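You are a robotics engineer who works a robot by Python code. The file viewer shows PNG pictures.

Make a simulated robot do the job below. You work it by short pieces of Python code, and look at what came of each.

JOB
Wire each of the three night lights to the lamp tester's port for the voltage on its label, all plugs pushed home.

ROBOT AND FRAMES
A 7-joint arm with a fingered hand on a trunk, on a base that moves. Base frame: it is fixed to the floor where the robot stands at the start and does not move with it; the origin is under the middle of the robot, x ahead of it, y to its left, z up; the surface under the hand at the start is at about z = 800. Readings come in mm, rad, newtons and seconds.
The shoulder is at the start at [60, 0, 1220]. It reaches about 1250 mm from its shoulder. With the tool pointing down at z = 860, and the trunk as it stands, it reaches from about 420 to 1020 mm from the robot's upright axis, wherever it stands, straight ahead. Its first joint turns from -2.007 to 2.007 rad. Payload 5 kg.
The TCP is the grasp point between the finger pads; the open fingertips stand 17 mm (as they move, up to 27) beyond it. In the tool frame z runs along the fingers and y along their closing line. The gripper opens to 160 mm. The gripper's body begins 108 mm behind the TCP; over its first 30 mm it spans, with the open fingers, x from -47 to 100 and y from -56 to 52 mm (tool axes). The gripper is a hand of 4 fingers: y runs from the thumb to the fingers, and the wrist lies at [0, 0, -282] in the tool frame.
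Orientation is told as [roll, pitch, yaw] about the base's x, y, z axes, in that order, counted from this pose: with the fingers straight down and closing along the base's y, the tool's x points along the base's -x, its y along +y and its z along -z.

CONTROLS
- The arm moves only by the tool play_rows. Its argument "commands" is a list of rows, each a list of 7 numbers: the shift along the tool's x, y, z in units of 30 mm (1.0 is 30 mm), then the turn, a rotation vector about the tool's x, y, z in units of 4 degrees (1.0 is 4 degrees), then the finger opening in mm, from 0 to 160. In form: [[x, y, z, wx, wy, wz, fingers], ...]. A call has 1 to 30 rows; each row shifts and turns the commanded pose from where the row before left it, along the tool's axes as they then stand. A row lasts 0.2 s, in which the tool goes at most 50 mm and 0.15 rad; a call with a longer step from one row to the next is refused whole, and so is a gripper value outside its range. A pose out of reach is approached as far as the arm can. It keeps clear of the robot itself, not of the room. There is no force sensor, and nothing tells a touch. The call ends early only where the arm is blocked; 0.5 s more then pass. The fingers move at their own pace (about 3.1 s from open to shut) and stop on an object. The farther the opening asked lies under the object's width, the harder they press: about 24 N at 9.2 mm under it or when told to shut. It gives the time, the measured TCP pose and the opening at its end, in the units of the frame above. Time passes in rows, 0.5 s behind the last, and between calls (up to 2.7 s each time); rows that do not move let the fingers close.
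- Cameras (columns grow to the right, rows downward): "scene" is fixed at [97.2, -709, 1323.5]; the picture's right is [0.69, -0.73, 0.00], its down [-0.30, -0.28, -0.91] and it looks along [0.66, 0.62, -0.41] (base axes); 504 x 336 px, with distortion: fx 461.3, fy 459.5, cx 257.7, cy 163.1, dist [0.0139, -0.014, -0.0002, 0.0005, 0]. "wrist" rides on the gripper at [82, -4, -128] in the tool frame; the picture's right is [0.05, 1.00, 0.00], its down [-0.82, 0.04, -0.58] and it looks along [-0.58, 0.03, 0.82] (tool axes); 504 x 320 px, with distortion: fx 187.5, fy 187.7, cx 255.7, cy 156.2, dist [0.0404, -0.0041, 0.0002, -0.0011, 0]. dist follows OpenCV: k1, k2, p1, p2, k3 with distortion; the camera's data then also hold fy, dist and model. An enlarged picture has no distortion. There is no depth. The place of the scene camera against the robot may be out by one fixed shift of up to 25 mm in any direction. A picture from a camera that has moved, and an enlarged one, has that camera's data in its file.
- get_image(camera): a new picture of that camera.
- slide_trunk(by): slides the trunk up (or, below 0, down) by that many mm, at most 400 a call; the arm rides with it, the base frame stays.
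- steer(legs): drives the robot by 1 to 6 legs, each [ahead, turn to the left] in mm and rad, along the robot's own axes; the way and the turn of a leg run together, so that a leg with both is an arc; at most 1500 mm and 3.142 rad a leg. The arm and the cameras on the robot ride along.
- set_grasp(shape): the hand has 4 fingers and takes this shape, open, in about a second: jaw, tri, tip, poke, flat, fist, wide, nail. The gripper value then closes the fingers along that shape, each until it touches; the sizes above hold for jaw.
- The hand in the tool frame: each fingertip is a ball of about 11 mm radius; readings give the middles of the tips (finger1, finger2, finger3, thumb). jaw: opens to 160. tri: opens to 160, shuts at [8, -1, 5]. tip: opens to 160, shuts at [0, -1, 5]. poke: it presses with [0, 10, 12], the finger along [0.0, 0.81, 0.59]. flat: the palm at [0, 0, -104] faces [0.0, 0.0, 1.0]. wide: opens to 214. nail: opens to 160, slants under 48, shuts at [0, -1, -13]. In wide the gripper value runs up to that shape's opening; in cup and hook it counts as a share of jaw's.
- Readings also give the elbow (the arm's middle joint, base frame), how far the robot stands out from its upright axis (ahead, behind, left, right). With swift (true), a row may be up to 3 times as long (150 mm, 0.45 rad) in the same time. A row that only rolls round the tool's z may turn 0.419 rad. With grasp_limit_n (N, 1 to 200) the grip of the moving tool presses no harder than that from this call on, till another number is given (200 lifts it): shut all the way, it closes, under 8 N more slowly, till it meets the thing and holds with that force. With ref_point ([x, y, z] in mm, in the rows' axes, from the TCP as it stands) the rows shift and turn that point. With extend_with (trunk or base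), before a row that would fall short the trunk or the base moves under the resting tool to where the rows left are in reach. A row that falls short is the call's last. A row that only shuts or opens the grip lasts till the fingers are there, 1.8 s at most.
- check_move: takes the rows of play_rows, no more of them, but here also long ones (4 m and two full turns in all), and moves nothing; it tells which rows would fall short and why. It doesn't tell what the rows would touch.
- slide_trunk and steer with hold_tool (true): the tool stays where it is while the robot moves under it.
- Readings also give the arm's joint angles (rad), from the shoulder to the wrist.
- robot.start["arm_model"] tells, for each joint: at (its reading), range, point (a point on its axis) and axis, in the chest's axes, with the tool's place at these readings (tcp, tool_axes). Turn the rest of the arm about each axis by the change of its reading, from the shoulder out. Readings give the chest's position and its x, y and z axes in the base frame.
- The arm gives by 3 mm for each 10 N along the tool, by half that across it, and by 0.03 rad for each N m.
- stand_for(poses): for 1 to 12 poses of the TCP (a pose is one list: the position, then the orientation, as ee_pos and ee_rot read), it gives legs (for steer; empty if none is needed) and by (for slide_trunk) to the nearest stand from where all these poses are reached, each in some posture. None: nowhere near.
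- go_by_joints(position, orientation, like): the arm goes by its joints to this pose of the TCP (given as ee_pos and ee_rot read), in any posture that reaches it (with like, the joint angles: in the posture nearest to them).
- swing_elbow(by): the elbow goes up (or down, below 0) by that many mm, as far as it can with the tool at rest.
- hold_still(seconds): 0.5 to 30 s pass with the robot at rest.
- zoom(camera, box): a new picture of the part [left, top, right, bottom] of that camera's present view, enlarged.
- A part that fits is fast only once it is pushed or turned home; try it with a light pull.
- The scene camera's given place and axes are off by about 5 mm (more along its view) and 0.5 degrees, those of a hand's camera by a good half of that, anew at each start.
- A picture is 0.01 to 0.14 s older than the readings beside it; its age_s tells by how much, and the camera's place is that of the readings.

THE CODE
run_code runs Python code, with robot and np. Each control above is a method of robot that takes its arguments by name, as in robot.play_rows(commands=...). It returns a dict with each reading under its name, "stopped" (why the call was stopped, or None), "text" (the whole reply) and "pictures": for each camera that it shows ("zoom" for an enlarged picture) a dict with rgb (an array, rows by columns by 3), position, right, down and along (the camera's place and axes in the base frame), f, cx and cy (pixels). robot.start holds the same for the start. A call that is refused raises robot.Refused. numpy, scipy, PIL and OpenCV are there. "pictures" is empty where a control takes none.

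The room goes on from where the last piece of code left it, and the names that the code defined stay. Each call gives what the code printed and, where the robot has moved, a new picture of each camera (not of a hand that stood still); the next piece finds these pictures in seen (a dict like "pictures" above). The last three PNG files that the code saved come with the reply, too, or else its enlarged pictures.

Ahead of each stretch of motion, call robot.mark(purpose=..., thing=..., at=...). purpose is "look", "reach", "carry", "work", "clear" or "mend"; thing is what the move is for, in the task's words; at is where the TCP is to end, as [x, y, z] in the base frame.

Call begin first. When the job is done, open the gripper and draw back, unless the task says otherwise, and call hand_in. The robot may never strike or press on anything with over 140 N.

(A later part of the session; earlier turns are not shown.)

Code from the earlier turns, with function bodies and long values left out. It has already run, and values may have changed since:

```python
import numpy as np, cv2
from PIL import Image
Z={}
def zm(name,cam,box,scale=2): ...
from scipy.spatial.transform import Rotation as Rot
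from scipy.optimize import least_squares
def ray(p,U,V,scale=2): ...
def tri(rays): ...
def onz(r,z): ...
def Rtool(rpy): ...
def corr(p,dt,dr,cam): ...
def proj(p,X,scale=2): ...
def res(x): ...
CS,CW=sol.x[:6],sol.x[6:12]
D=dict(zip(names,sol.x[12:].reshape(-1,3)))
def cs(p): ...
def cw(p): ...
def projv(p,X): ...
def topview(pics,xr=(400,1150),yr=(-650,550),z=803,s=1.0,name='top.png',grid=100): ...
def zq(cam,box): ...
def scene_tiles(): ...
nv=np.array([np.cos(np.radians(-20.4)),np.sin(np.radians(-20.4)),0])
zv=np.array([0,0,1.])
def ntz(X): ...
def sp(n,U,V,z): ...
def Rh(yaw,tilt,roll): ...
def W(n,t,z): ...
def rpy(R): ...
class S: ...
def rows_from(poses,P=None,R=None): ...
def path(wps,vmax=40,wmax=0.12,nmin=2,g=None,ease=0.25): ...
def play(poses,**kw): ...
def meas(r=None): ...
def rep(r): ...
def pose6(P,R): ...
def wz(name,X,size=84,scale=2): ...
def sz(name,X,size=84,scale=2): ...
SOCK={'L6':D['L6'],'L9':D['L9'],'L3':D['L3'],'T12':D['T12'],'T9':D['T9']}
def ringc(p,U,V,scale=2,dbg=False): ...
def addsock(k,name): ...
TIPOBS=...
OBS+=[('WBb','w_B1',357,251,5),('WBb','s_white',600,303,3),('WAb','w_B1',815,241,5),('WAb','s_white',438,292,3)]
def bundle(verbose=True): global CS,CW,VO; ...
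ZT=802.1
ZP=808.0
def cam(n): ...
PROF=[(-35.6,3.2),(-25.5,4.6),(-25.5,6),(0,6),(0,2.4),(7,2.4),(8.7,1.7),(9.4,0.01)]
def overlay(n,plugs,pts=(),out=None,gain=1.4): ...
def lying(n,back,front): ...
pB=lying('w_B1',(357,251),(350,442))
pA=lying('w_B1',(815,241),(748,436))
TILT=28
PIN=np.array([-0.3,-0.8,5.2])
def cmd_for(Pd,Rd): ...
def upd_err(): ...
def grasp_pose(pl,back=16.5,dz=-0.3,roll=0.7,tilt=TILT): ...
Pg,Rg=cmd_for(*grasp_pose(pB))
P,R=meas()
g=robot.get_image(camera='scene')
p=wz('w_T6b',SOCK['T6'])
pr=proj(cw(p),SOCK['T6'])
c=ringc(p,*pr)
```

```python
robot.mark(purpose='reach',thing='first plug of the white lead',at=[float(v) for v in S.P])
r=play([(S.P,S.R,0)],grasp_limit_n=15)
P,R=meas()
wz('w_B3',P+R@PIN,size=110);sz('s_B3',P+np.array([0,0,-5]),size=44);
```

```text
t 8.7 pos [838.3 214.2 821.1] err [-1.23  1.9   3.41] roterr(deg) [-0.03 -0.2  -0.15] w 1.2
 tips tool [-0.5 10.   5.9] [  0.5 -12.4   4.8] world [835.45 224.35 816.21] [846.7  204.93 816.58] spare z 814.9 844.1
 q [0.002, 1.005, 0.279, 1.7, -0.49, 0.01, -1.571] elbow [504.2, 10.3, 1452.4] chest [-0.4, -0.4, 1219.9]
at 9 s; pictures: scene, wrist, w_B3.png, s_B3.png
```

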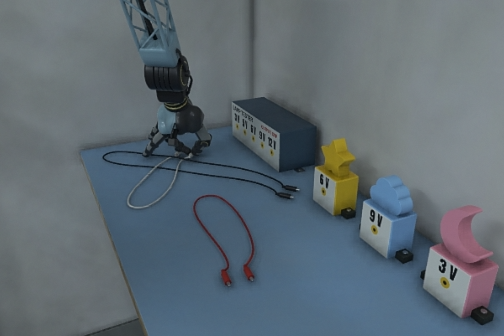

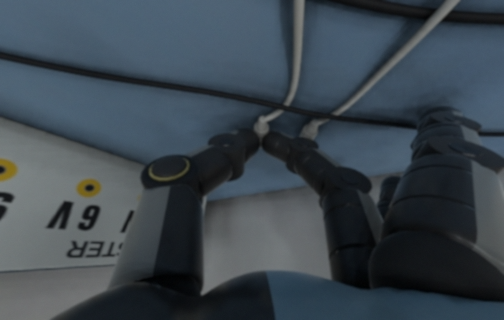

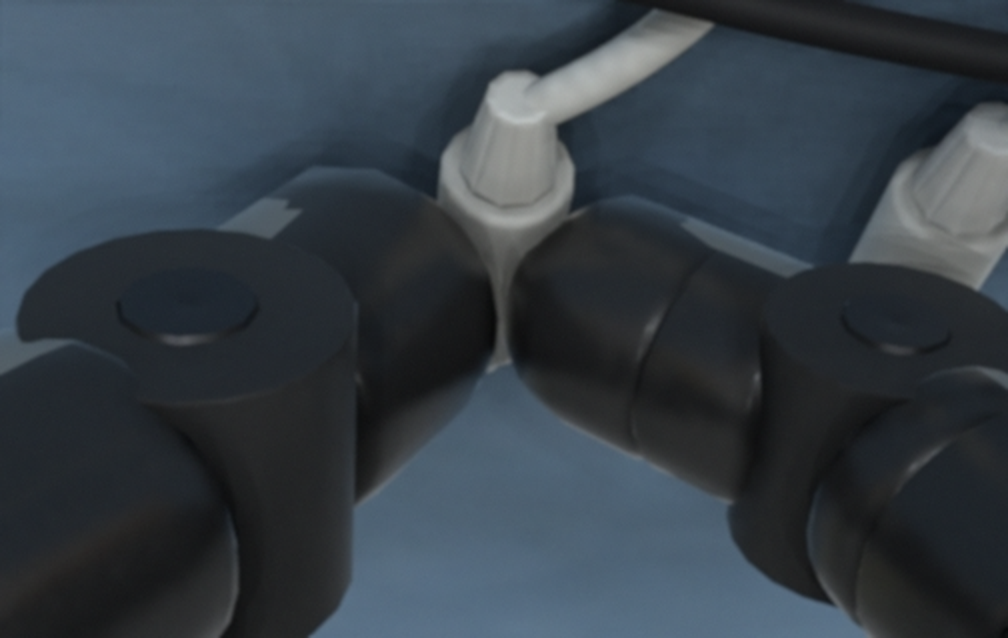

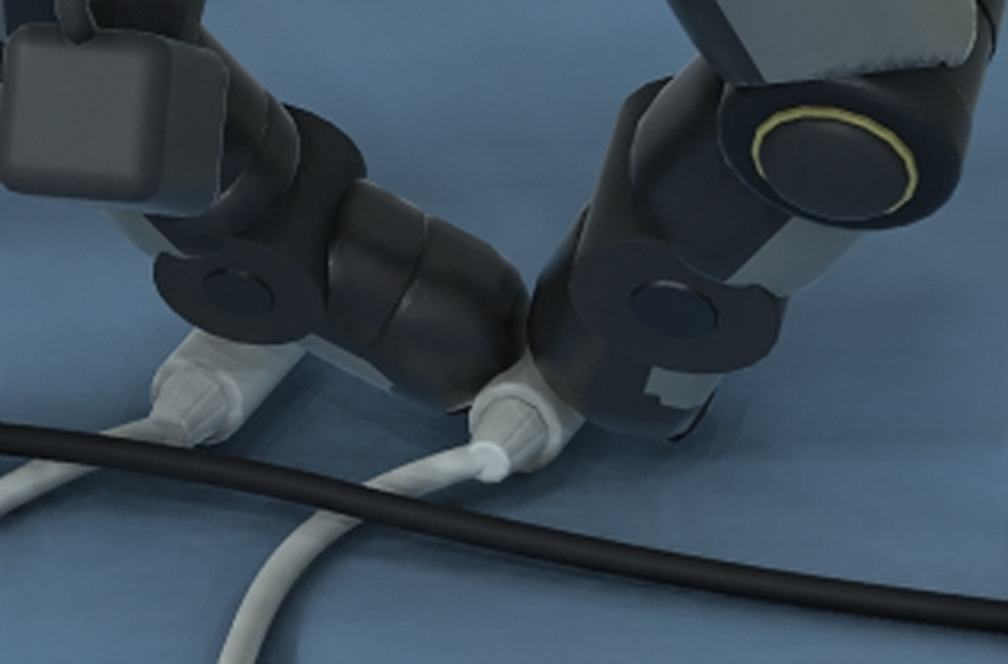

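```python
def balls(n,cs_,out=None):
    out=out or n+'_o.png';im=np.array(Image.open(out));p=cam(n)
    for c,r_ in cs_:
        d=c-p['position'];d/=np.linalg.norm(d);e1=np.cross(d,zv);e1/=np.linalg.norm(e1);e2=np.cross(d,e1)
        q=np.array([proj(p,c+r_*(np.cos(t)*e1+np.sin(t)*e2)) for t in np.linspace(0,2*np.pi,60)])
        cv2.polylines(im,[np.round(q).astype(np.int32)],True,(255,0,255),1)
    Image.fromarray(im).save(out)
pb,e=tri([ray(cam('s_B2z'),511,426),ray(cam('w_B2'),510,177)]);print('plug back',pb,e)
fb,e=tri([ray(cam('s_B2z'),346,314),ray(cam('w_B2'),750,318)]);print('finger',fb,e)
tb,e=tri([ray(cam('s_B2z'),726,335),ray(cam('w_B2'),238,300)]);print('thumb',tb,e)
a=pB[1];sd=np.cross(zv,a)
for x in (fb,tb): print((x-pb)@a,(x-pb)@sd,(x-pb)[2])
for n in ('s_B2z','w_B2'):
    overlay(n,[(pb+a*25.5,a)],gain=1.9);balls(n,[(fb,11),(tb,13)])
```

```text
plug back [835.05 210.8  806.44] [np.float64(0.3666055921460936), np.float64(0.3666055921459971)]
finger [826.86 231.41 817.52] [np.float64(0.6202233491129088), np.float64(0.620223349112952)]
thumb [856.7  195.93 815.3 ] [np.float64(1.0129081674694587), np.float64(1.0129081674692184)]
4.066361208452634 21.797720883478583 11.078732376214134
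10.3810982518443 -24.132428650025744 8.855092138188525
at 9 s; pictures: s_B2z_o.png, w_B2_o.png
```

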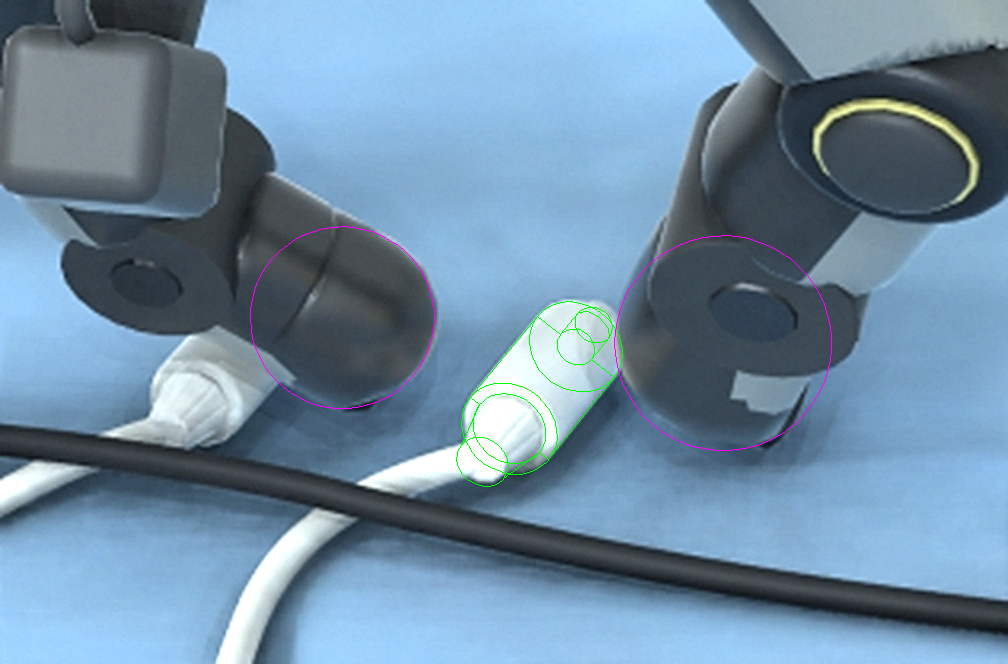

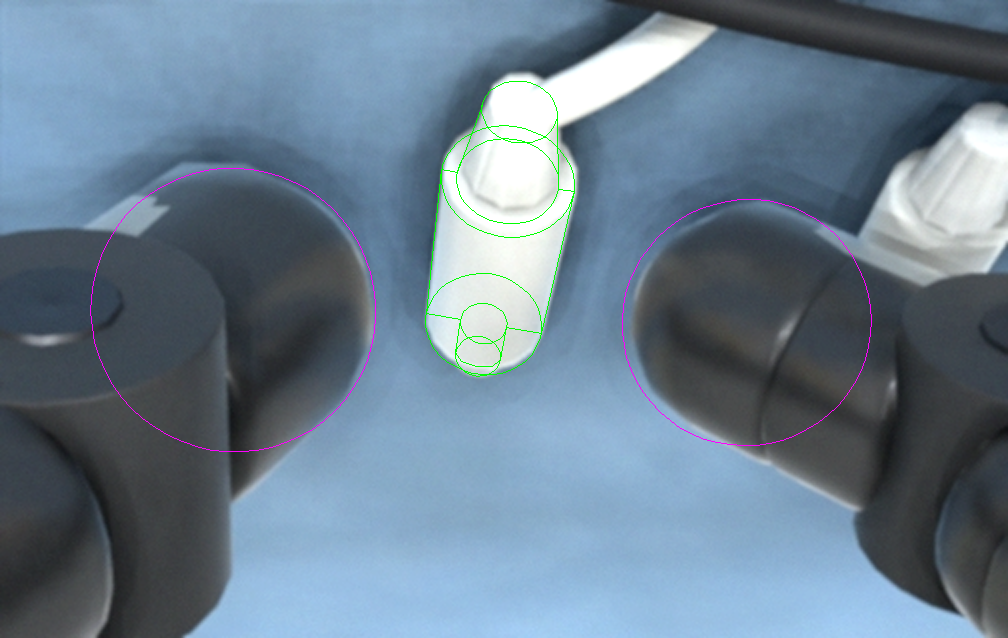

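```python
robot.mark(purpose='mend',thing='first plug of the white lead',at=[float(v) for v in S.P+zv*40])
ps=[(S.P,S.R,22),(S.P+zv*3,S.R,22)]+[(S.P+zv*h,S.R,22) for h in (12,26,37,40)]
r=play(ps)
r=robot.set_grasp(shape='nail');S.last=r;rep(r)
```

```text
t 11.3 pos [838.3 211.8 858.4] err [-1.23 -0.5   0.71] roterr(deg) [-0.13 -0.06 -0.15] w 23.7
 tips tool [-0.7 22.3  5.7] [  0.  -24.    4.2] world [828.68 232.22 853.83] [853.26 192.95 854.58] spare z 858.4 885.5
 q [0.035, 0.949, 0.323, 1.721, -0.497, 0.061, -1.569] elbow [490.1, 0.6, 1476.9] chest [-0.1, -0.3, 1219.9]
t 12.2 pos [838.2 213.7 856.2] err [-1.33  1.4  -1.49] roterr(deg) [-0.13 -0.06 -0.15] w 159.1
 tips tool [-0.4 89.2  6.7] [ -0.9 -89.2   5. ] world [791.65 289.91 850.96] [890.29 141.25 851.75] spare z 856.2 883.3
 q [0.033, 0.949, 0.321, 1.721, -0.497, 0.059, -1.569] elbow [490.1, 0.6, 1476.9] chest [0.0, -0.3, 1219.9]
at 12 s; pictures: scene, wrist
```

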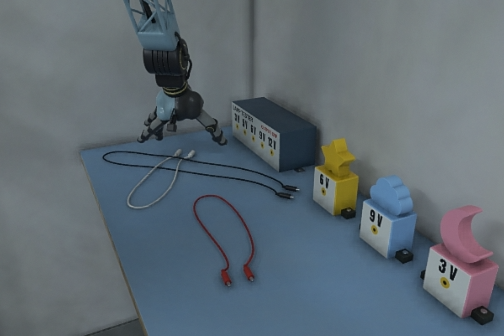

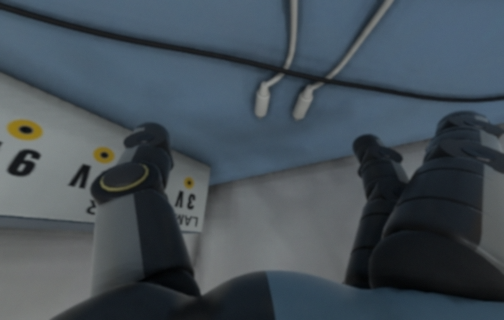

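```python
addsock('T3','w_T3c');addsock('T6','w_T6c');addsock('T9','w_T9c')
robot.mark(purpose='reach',thing='first plug of the white lead',at=[float(v) for v in Pg])
r=play([(S.P,S.R,24),(S.P,S.R,24)]);print(r['fingertips'])
P,R=meas()
wz('w_N1',P+R@np.array([0,-1,-12]),size=140);sz('s_N1',P+np.array([0,0,-5]),size=70);
```

```text
T3 pred [508.94 331.4 ] seen [513.43 333.88]
T6 pred [503.49 321.79] seen [511.35 325.7 ]
T9 pred [303.61 332.74] seen [317.16 339.05]
t 15.5 pos [838.2 213.7 856.2] err [-1.33  1.4  -1.49] roterr(deg) [-0.13 -0.06 -0.15] w 23.5
 tips tool [  0.1  21.9 -11.5] [  0.3 -24.1 -13.8] world [821.47 228.81 866.39] [845.94 189.82 868.08] spare z 856.2 884.0
 q [0.033, 0.949, 0.321, 1.721, -0.497, 0.059, -1.569] elbow [490.1, 0.6, 1476.9] chest [-0.1, -0.3, 1219.9]
[[30.2, 124.6, -15.5], [0.1, 21.9, -11.5], [-29.4, 123.8, -15.0], [0.3, -24.1, -13.8]]
at 16 s; pictures: scene, wrist, w_T9c.png, w_N1.png, s_N1.png
```

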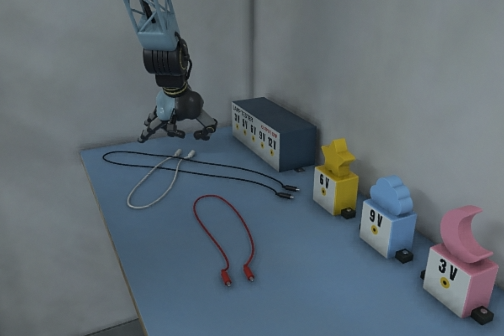

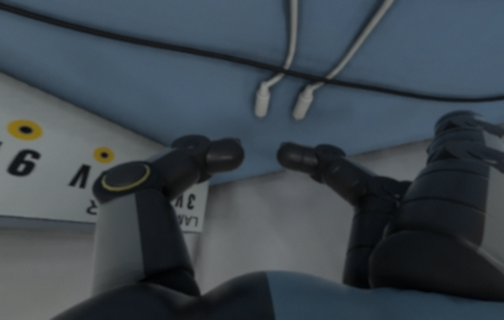

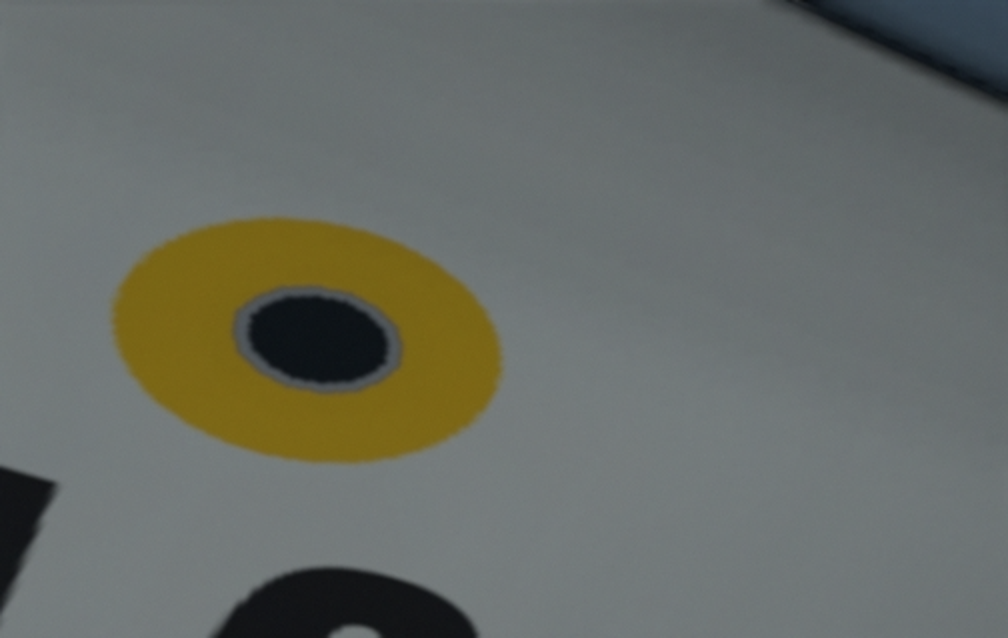

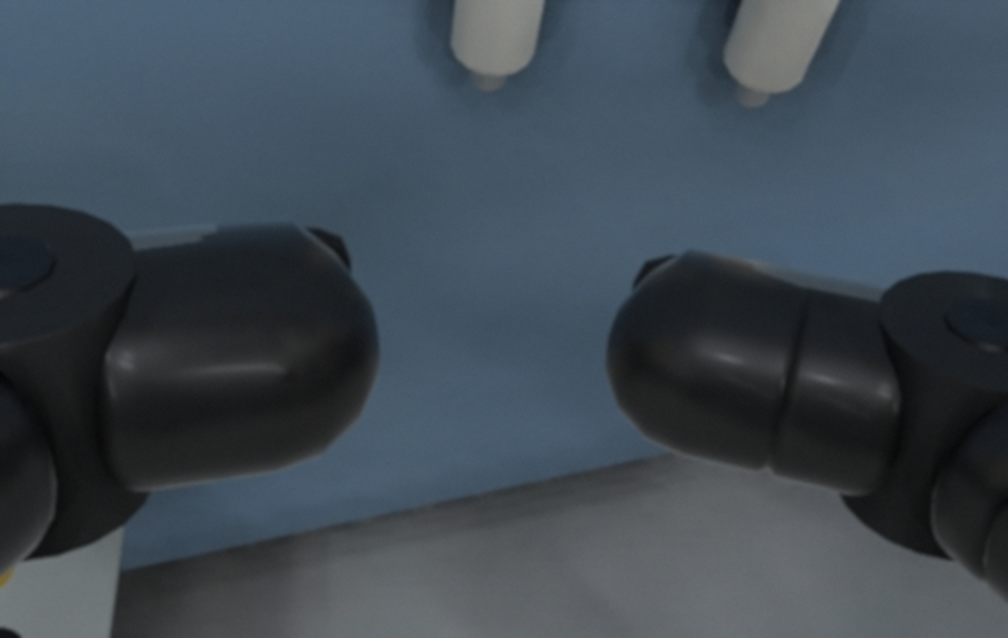

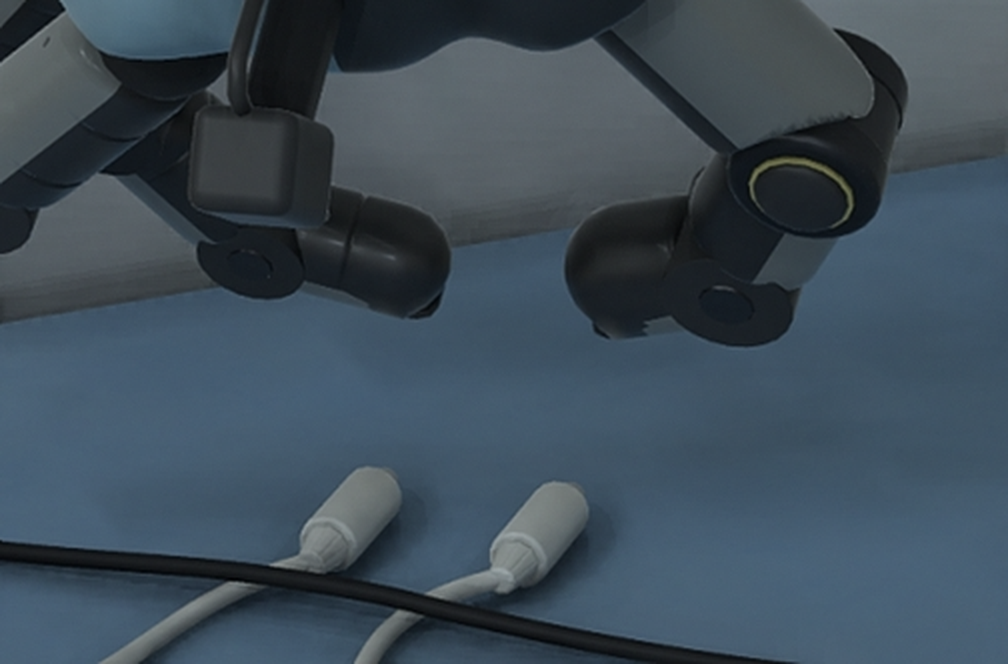

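```python
import inspect
VS=np.array([.9,.9,.9,.0012,.0012,.0012])
def bundle(verbose=True):
    global CS,CW,VO
    names=sorted({o[0] for o in OBS})
    used={o[1] for o in OBS}|{o[0] for o in TIPOBS}
    views=sorted({vk(n) for n in used if n[0]=='w'})
    nV=len(views)
    def res(x):
        c_s=x[:6];c_w=x[6:12];vo=x[12:12+6*nV].reshape(-1,6);X=dict(zip(names,x[12+6*nV:].reshape(-1,3)));r=[]
        cams={}
        for n in used:
            c=c_s if n[0]=='s' else c_w+vo[views.index(vk(n))]
            cams[n]=corr(Z[n],c[:3],c[3:],0)
        for k,n,U,V,s in OBS: r+=list((proj(cams[n],X[k])-[U,V])/s)
        for n,t,U,V,s in TIPOBS:
            r+=list((proj(cams[n] if n[0]=='s' else corr(Z[n],c_w[:3],c_w[3:],0),t)-[U,V])/s)
        r+=list(c_s[:3]/15)+list(c_s[3:]/0.009)+list(c_w[:3]/3)+list(c_w[3:]/0.005)
        r+=list((vo/VS).ravel())
        r+=[(X['L6'][2]-X['L9'][2])/.1,(X['L3'][2]-X['L9'][2])/.1,(X['T12'][2]-X['T3'][2])/.1]
        r+=list((X['L6']+X['L3']-2*X['L9'])/np.array([1,1,.1]))
        for k,m in (('T9',1),('T6',2),('T5',3)): r+=list((X[k]-X['T12']-(X['T3']-X['T12'])*m/4)/.05)
        r+=[(X[k][2]-X['Rtip1'][2])/.6 for k in('Rtip2','Btip1','Btip2','WBb','WAb')]
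        r+=[(X['Rtip1'][2]-X['Tcb'][2]-5.8)/.6]
        r+=list((X['Tcb'][:2]-X['Tct'][:2])/.5)
        return np.array(r)
    sol=least_squares(res,np.r_[CS,CW,np.zeros(6*nV),np.array([D[k] for k in names]).ravel()],x_scale='jac',max_nfev=12)
    CS,CW=sol.x[:6],sol.x[6:12];VO=dict(zip(views,sol.x[12:12+6*nV].reshape(-1,6)))
    D.update(zip(names,sol.x[12+6*nV:].reshape(-1,3)))
    for k in SOCK: SOCK[k]=D[k]
    print('cost',sol.cost,'CS',CS[:3],np.degrees(CS[3:]),'CW',CW[:3],np.degrees(CW[3:]))
    for v in VO: print('view',np.array(v),VO[v][:3],np.degrees(VO[v][3:]))
    if verbose:
        for k in names: print(k,D[k],ntz(D[k]))
        print(np.round(sol.fun[:2*(len(OBS)+len(TIPOBS))],1))
vk=lambda n: tuple(np.round(Z[n]['position'],1))
OBS.append(('WBb','w_B2',510,177,5))
TIPOBS=[(n,t,U,V,s if n[0]=='w' else 9) for n,t,U,V,s in TIPOBS]
ft=np.array(r['fingertips'])
print([proj(cam('w_N1'),P+R@ft[i]) for i in (1,3)],[proj(cam('s_N1'),P+R@ft[i]) for i in (1,3)])
TIPOBS+=[('w_N1',P+R@ft[1],712,354,6),('w_N1',P+R@ft[3],256,350,6),('s_N1',P+R@ft[1],394,259,9),('s_N1',P+R@ft[3],632,270,9)]
bundle()
```

```text
[array([719.47, 328.52]), array([282.95, 321.62])] [array([387.76, 269.88]), array([616.82, 278.59])]
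cost 27.385004457684165 CS [20.3   3.68  6.31] [-0.43  0.01  0.03] CW [-4.15 -0.45  0.15] [-0.13 -0.09 -0.13]
view [ 541.9 -205.  1249.2] [ 0.44  0.3  -0.22] [-0.02  0.01  0.01]
view [726.  136.7 928.8] [ 0.27 -0.33 -0.05] [ 0.01  0.01 -0.  ]
view [731.7 137.5 893.6] [-0.17  0.55 -0.03] [-0.01 -0.   -0.01]
view [732.5 136.6 931.9] [ 0.07 -0.45 -0.21] [ 0.02 -0.    0.  ]
Btip1 [ 843.76 -147.96  806.5 ] [842.42 155.43 806.5 ]
Btip2 [ 881.65 -135.    806.51] [873.41 180.79 806.51]
L3 [ 738.93 -536.34  842.46] [ 879.54 -245.13  842.46]
L3ct [ 726.2  -574.04  883.31] [ 880.75 -284.91  883.31]
L6 [ 856.78 -218.21  842.46] [879.1   94.12 842.46]
L6bolt [ 866.58 -279.49  816.71] [909.65  40.1  816.71]
L9 [ 797.78 -377.34  842.46] [879.27 -75.59 842.46]
L9ct [ 789.88 -412.67  879.75] [ 884.18 -111.46  879.75]
L9ct2 [ 812.11 -341.36  883.57] [880.16 -36.87 883.57]
Rtip1 [ 530.78 -263.59  806.51] [589.37 -62.04 806.51]
Rtip2 [ 567.1  -282.63  806.51] [630.05 -67.23 806.51]
T12 [940.9    7.16 841.89] [879.39 334.68 841.89]
T3 [1017.48  213.25  841.9 ] [879.33 554.54 841.9 ]
T5 [998.33 161.73 841.9 ] [879.35 499.58 841.9 ]
T6 [979.19 110.2  841.9 ] [879.36 444.61 841.9 ]
T9 [960.04  58.69 841.89] [879.37 389.65 841.89]
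Tbolt [974.05 -61.7  804.79] [934.46 281.7  804.79]
Tcb [929.47 -28.82 800.74] [881.22 296.98 800.74]
Tct [929.44 -28.8  907.63] [881.18 296.98 907.63]
WAb [812.13 243.96 806.4 ] [676.15 511.74 806.4 ]
WBb [833.54 210.47 806.51] [707.9  487.82 806.51]
[ 0.1 -0.1  0.1 -0.3  0.1 -0.1  0.1 -0.1  0.   0.   0.  -0.1 -0.   0.   0.3  0.1  0.   0.1 -0.2  0.  -0.3  0.2 -0.2  0.2  0.1  0.1  0.   0.2 -0.1  0.  -0.1
  0.1 -0.1  0.  -0.1  0.1 -0.2  0.1 -0.1  0.2  0.2  0.1  0.2 -0.1  0.2 -0.   0.1 -0.1  0.1 -0.1  0.1 -0.2 -0.6  0.5 -0.5  0.9 -0.1  0.  -0.   0.1  0.  -0.
  0.  -0.   0.   0.  -0.  -0.1  0.1  0.1  0.1 -0.3 -0.   0.2  0.2 -0.   0.1 -0.1 -0.1 -0.2 -0.1 -0.5  0.   0.1  0.  -0.2  0.1  0.  -0.1 -0.  -0.1 -0.   0.4
  0.5  0.3  0.3 -0.2 -0.1 -0.4 -1.2 -1.2  1.4 -2.4  2.9  0.3 -0.3  0.4 -0.8  0.5 -2.2  3.  -2.8 -0.2  0.7 -1.3  0.4]
at 16 s; pictures: none, as the robot has not moved
```

```python
def Bof(p):
    B=np.array([p['right'],p['down'],p['along']]).T;U_,_,Vt=np.linalg.svd(B);return U_@Vt
smp=[(Z[n],)+Z[n]['ee'] for n in ('w_red','w_B1','w_B2','w_B3','w_N1')]
for p,P_,R_ in smp: print(R_.T@(p['position']-P_),np.degrees(Rot.from_matrix(R_.T@Bof(p)).as_rotvec()))
C0=np.mean([R_.T@(p['position']-P_) for p,P_,R_ in smp],0);BCT=Rot.from_matrix([R_.T@Bof(p) for p,P_,R_ in smp]).mean().as_matrix()
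print(C0)
def tool_of(p):
    R=Bof(p)@BCT.T;return p['position']-R@C0,R
def meas(r=None):
    return tool_of(robot.get_image(camera='wrist')['pictures']['wrist'])
def tw(n,t):
    P_,R_=tool_of(Z[n]);return P_+R_@np.array(t)
TIPOBS=[('s_fing',tw('w_red',[30,90.3,7]),347,512,7),('s_fing',tw('w_red',[0,90.3,7]),507,474,7),('s_fing',tw('w_red',[-30,90.3,7]),660,436,7),('s_thumb',tw('w_red',[0,-92.3,4.2]),565,535,8),
('w_tips',tw('w_B1',[0,22.2,6.3]),795,348,6),('w_tips',tw('w_B1',[0,-24.8,4.2]),279,330,6),('s_B1',tw('w_B1',[0,22.2,6.3]),398,189,4),('s_B1',tw('w_B1',[0,-24.8,4.2]),592,217,4),
('s_B2z',tw('w_B2',[0,22.2,6.3]),346,316,7),('s_B2z',tw('w_B2',[0,-24.6,4.2]),726,340,7),
('w_N1',tw('w_N1',[0,22,-11.7]),712,354,6),('w_N1',tw('w_N1',[0,-24.3,-13.8]),256,350,6),('s_N1',tw('w_N1',[0,22,-11.7]),394,259,5),('s_N1',tw('w_N1',[0,-24.3,-13.8]),632,270,5)]
VS=np.array([.4,.4,.4,.001,.001,.001])
bundle()
for n in ('w_B1','w_B2','w_B3','w_N1'): print(n,tool_of(Z[n])[0])
print(S.P)
```

```text
[  80.17   -4.21 -127.48] [-28.13 -26.6   84.11]
[  80.94   -4.16 -127.28] [-28.27 -26.81  84.03]
[  80.82   -4.3  -126.43] [-28.1  -26.82  84.11]
[  80.74   -4.41 -126.53] [-28.1  -26.74  84.1 ]
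[  79.18   -5.14 -128.65] [-28.34 -26.61  84.19]
[  80.37   -4.44 -127.27]
cost 12.155850206818641 CS [19.7  3.7  5.1] [-0.41  0.02  0.04] CW [-3.9   0.36 -1.04] [-0.05 -0.07 -0.07]
view [ 541.9 -205.  1249.2] [ 0.06  0.05 -0.06] [-0.01  0.01  0.  ]
view [726.  136.7 928.8] [ 0.18 -0.16  0.07] [0.01 0.02 0.  ]
view [731.7 137.5 893.6] [-0.08  0.4  -0.06] [-0.03 -0.01 -0.02]
view [732.5 136.6 931.9] [ 0.01 -0.33 -0.08] [ 0.02 -0.    0.02]
Btip1 [ 843.21 -148.    806.99] [841.92 155.2  806.99]
Btip2 [ 881.11 -135.06  807.  ] [872.92 180.54 807.  ]
L3 [ 738.14 -536.6   842.92] [ 878.89 -245.66  842.92]
L3ct [ 725.42 -574.34  883.75] [ 880.12 -285.45  883.75]
L6 [ 856.24 -218.3   842.92] [878.63  93.85 842.92]
L6bolt [ 865.93 -279.64  817.21] [909.1   39.73 817.21]
L9 [ 797.11 -377.52  842.92] [878.71 -75.99 842.92]
L9ct [ 789.22 -412.87  880.21] [ 883.64 -111.88  880.21]
L9ct2 [ 811.49 -341.53  884.05] [879.64 -37.24 884.05]
Rtip1 [ 529.97 -263.62  806.99] [588.62 -62.35 806.99]
Rtip2 [ 566.32 -282.68  806.97] [629.34 -67.55 806.97]
T12 [940.18   6.92 842.69] [878.8  334.21 842.69]
T3 [1016.78  213.02  842.69] [878.76 554.08 842.69]
T5 [997.63 161.49 842.69] [878.77 499.11 842.69]
T6 [978.48 109.96 842.69] [878.78 444.14 842.69]
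T9 [959.33  58.45 842.69] [878.79 389.18 842.69]
Tbolt [973.32 -61.9  805.48] [933.86 281.25 805.48]
Tcb [928.97 -28.88 801.25] [880.77 296.75 801.25]
Tct [928.94 -28.88 908.25] [880.74 296.74 908.25]
WAb [811.76 244.34 806.89] [675.68 511.98 806.89]
WBb [833.18 210.67 807.02] [707.49 487.88 807.02]
[ 0.2  0.   0.2 -0.2  0.1 -0.1  0.1 -0.1 -0.  -0.  -0.  -0.   0.  -0.1  0.2  0.   0.1  0.  -0.1 -0.1 -0.2  0.2 -0.2  0.2  0.1  0.1  0.1  0.1 -0.1  0.1 -0.1
  0.1 -0.1  0.  -0.1  0.1 -0.2  0.1 -0.1  0.2  0.1  0.1  0.1 -0.1  0.1 -0.1  0.1 -0.1  0.1 -0.1  0.1 -0.1 -0.5  0.5 -0.5  0.9 -0.   0.  -0.   0.   0.  -0.
  0.  -0.1  0.1 -0.   0.  -0.   0.1  0.2  0.  -0.3  0.1  0.1  0.3 -0.1  0.2 -0.  -0.1 -0.1 -0.1 -0.4  0.   0.4  0.1 -0.1  0.1 -0.1 -0.1 -0.2 -0.2  0.   0.
  0.3 -0.   0.3 -0.1  0.5  0.2 -1.  -0.8 -0.3 -0.9  0.9  0.4  0.3  0.1 -0.7  0.4  1.3 -1.2  0.2 -0.7  0.   1.6 -0.5  0.4 -0.5 -1.1 -0.9]
w_B1 [840.03 215.98 870.59]
w_B2 [838.21 214.38 819.96]
w_B3 [838.37 214.08 820.18]
w_N1 [838.73 213.64 858.03]
[839.53 212.3  857.69]
at 16 s; pictures: none, as the robot has not moved
```

```python
ZT=801.2;ZP=807.0
wz('w_B4',pB[0]-pB[1]*15+np.array([-10,15,0]),size=100)
pB=lying('w_B1',(357,251),(350,442));pA=lying('w_B1',(815,241),(748,436))
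overlay('w_B4',[pB,pA])
FB=lambda w: np.array([0,10+w/2,-11.7]);TB=lambda w: np.array([0,-12.2-w/2,-13.8])
def nail_pose(pl,tilt=20,roll=5,back=18.5,press=2.0,w=14):
    F,a=pl;yaw=np.degrees(np.arctan2(a[1],a[0]))
    R=Rh(yaw+1.2,tilt,roll);c=F-a*back
    m=R@np.array([0,-0.2,-12.7]);P=c-m
    sd=np.cross(zv,a);P=P-sd*8*np.sin(np.radians(roll))
    low=min((R@TB(w))[2]-13,(R@(TB(w)+[5.5,8,13]))[2],(R@FB(w))[2]-11,(R@(FB(w)+[5.5,-7.7,11]))[2])
    P[2]=ZT-press-low
    return P,R
Pd,Rd=nail_pose(pB);print(Pd,Pd+Rd@FB(14),Pd+Rd@TB(14),Pd+Rd@np.array([30,124,-15.5]),'cam corner',Pd+Rd@np.array([100,0,-108]))
```

```text
len 25.6 yaw 32.2 mid [844.44 217.33 807.  ] [715.73 498.05 807.  ]
len 26.2 yaw 32.0 mid [823.11 251.26 807.  ] [683.91 522.42 807.  ]
[842.89 217.1  801.3 ] [830.76 228.24 813.74] [850.11 197.59 812.55] [747.13 301.47 816.4 ] cam corner [736.84 140.13 868.33]
at 16 s; pictures: w_B4.png, w_B4_o.png
```

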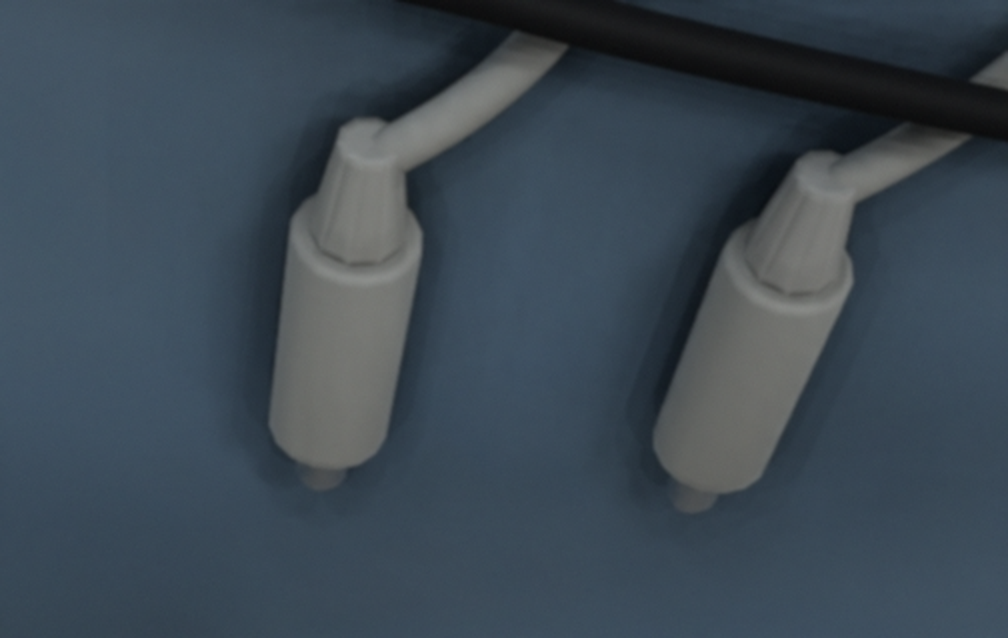

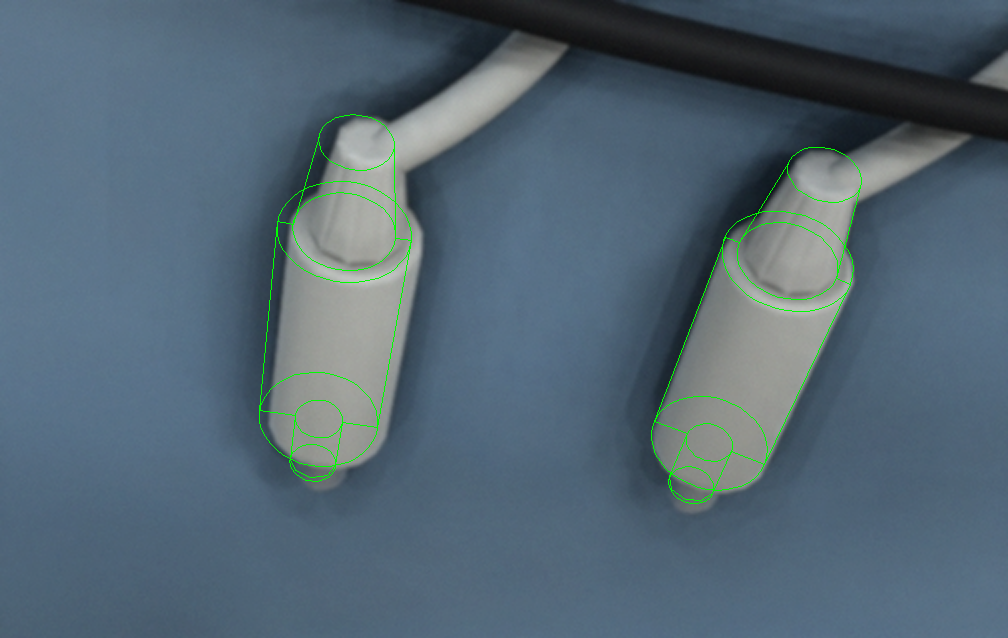

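```python
pB=lying('w_B4',(355,237),(327,424));pA=lying('w_B4',(789,265),(710,446))
S.P=S.P+np.array([-1.0,1.2,0.6])
def rep(r):
    P,R=meas()
    print('t',r['time_s'],'pos',P,'err',P-S.P,'(tool',R.T@(P-S.P),') roterr',np.degrees(Rot.from_matrix(R@S.R.T).as_rotvec()),'w',r['gripper_width'])
    ft=np.array(r['fingertips']);print(' tips tool',ft[1],ft[3],'world',P+R@ft[1],P+R@ft[3],'spare',ft[0],ft[2],'z',(P+R@ft[0])[2].round(1),(P+R@ft[2])[2].round(1))
    print(' q',r['joint angles'],'elbow',r['elbow'])
Pd,Rd=nail_pose(pB,w=16)
robot.mark(purpose='reach',thing='first plug of the white lead',at=[float(v) for v in Pd])
r=play(path([(Pd+zv*24,Rd),(Pd,Rd)],vmax=13,wmax=0.07,g=16))
P,R=meas()
wz('w_B5',P+R@np.array([0,5,-6]),size=130);sz('s_B5',P+np.array([-10,10,8]),size=50);
```

```text
len 25.6 yaw 32.0 mid [844.53 218.56 807.  ] [715.37 499.23 807.  ]
len 25.6 yaw 31.9 mid [823.45 251.84 807.  ] [684.02 523.08 807.  ]
t 17.4 pos [841.84 217.67 801.92] err [-1.14 -0.68  0.53] (tool [ 1.06  0.11 -0.95] ) roterr [0.11 0.03 0.27] w 15.6
 tips tool [  0.2  18.8 -12.3] [  1.  -19.3 -14.4] world [828.41 230.01 815.04] [848.18 197.41 813.34] spare [ 29.4 123.1 -11.4] [-30.2 124.7 -15.2] z 813.5 837.6
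 q [0.086, 1.094, 0.422, 1.55, -0.464, 0.291, -1.641] elbow [521.8, -25.2, 1413.8]
at 17 s; pictures: scene, wrist, w_B5.png, s_B5.png
```

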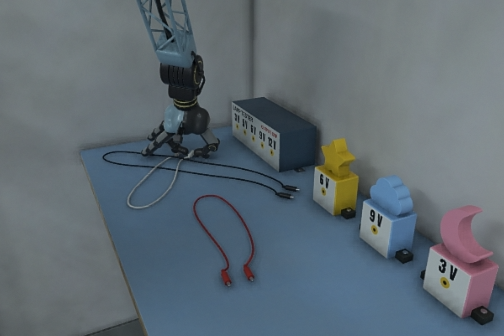

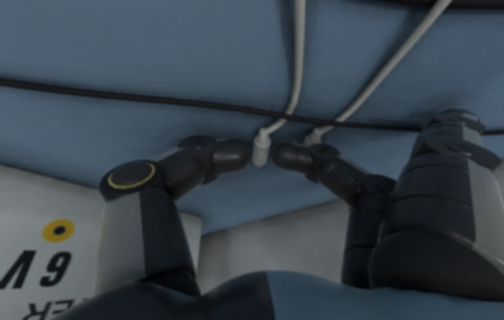

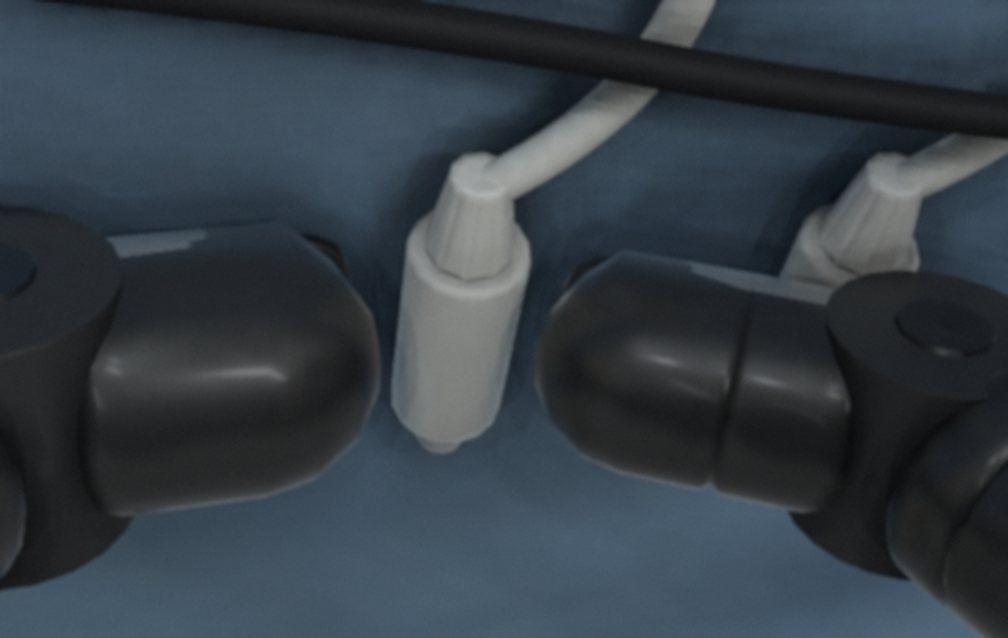

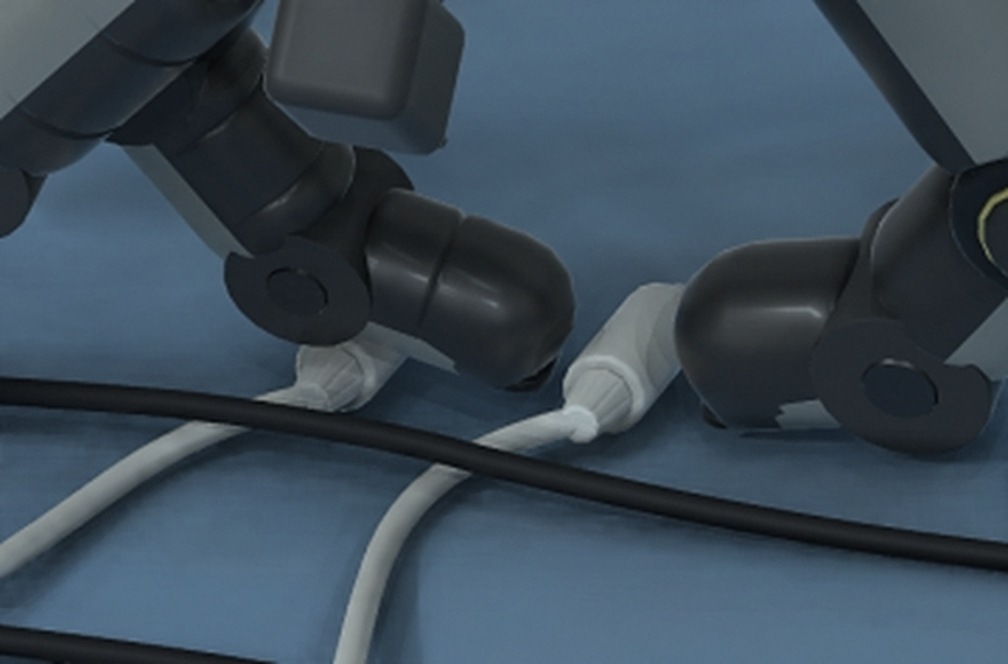

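```python
r=play([(S.P,S.R,0)],grasp_limit_n=15)
P,R=meas()
wz('w_B6',P+R@np.array([0,0,-6]),size=100)
robot.mark(purpose='carry',thing='first plug of the white lead to the 6V lamp',at=[float(v) for v in SOCK['L6']-nv*18])
r=play([(S.P+zv*h,S.R,0) for h in (4,12,20,28,33)])
P,R=meas()
wz('w_B7',P+R@np.array([0,0,-6]),size=100);sz('s_B7',P+np.array([0,0,5]),size=50);
```

```text
t 18.7 pos [841.65 218.07 801.9 ] err [-1.33 -0.27  0.52] (tool [ 1.02  0.55 -0.87] ) roterr [0.23 0.14 0.28] w 6.2
 tips tool [  0.3  13.3 -13.9] [ -0.2 -15.2 -14.1] world [830.8  225.36 816.03] [846.8  201.87 813.77] spare [ 30.3 116.4  -7.2] [-30.2 117.8  -8.3] z 809.0 830.8
 q [0.089, 1.096, 0.426, 1.55, -0.464, 0.293, -1.642] elbow [522.3, -26.1, 1413.6]
t 20.2 pos [843.39 218.42 833.6 ] err [ 0.41  0.08 -0.79] (tool [-0.1  -0.23  0.86] ) roterr [-0.1  -0.    0.19] w 3.3
 tips tool [  0.3  11.4 -11.7] [  0.7 -14.2 -14.7] world [834.09 224.77 845.43] [847.07 202.51 845.91] spare [30.2 99.   2.1] [-29.5  98.2   2.7] z 829.9 849.5
 q [0.096, 1.045, 0.44, 1.569, -0.459, 0.323, -1.637] elbow [510.5, -24.9, 1436.5]
at 20 s; pictures: scene, wrist, w_B6.png, w_B7.png, s_B7.png
```

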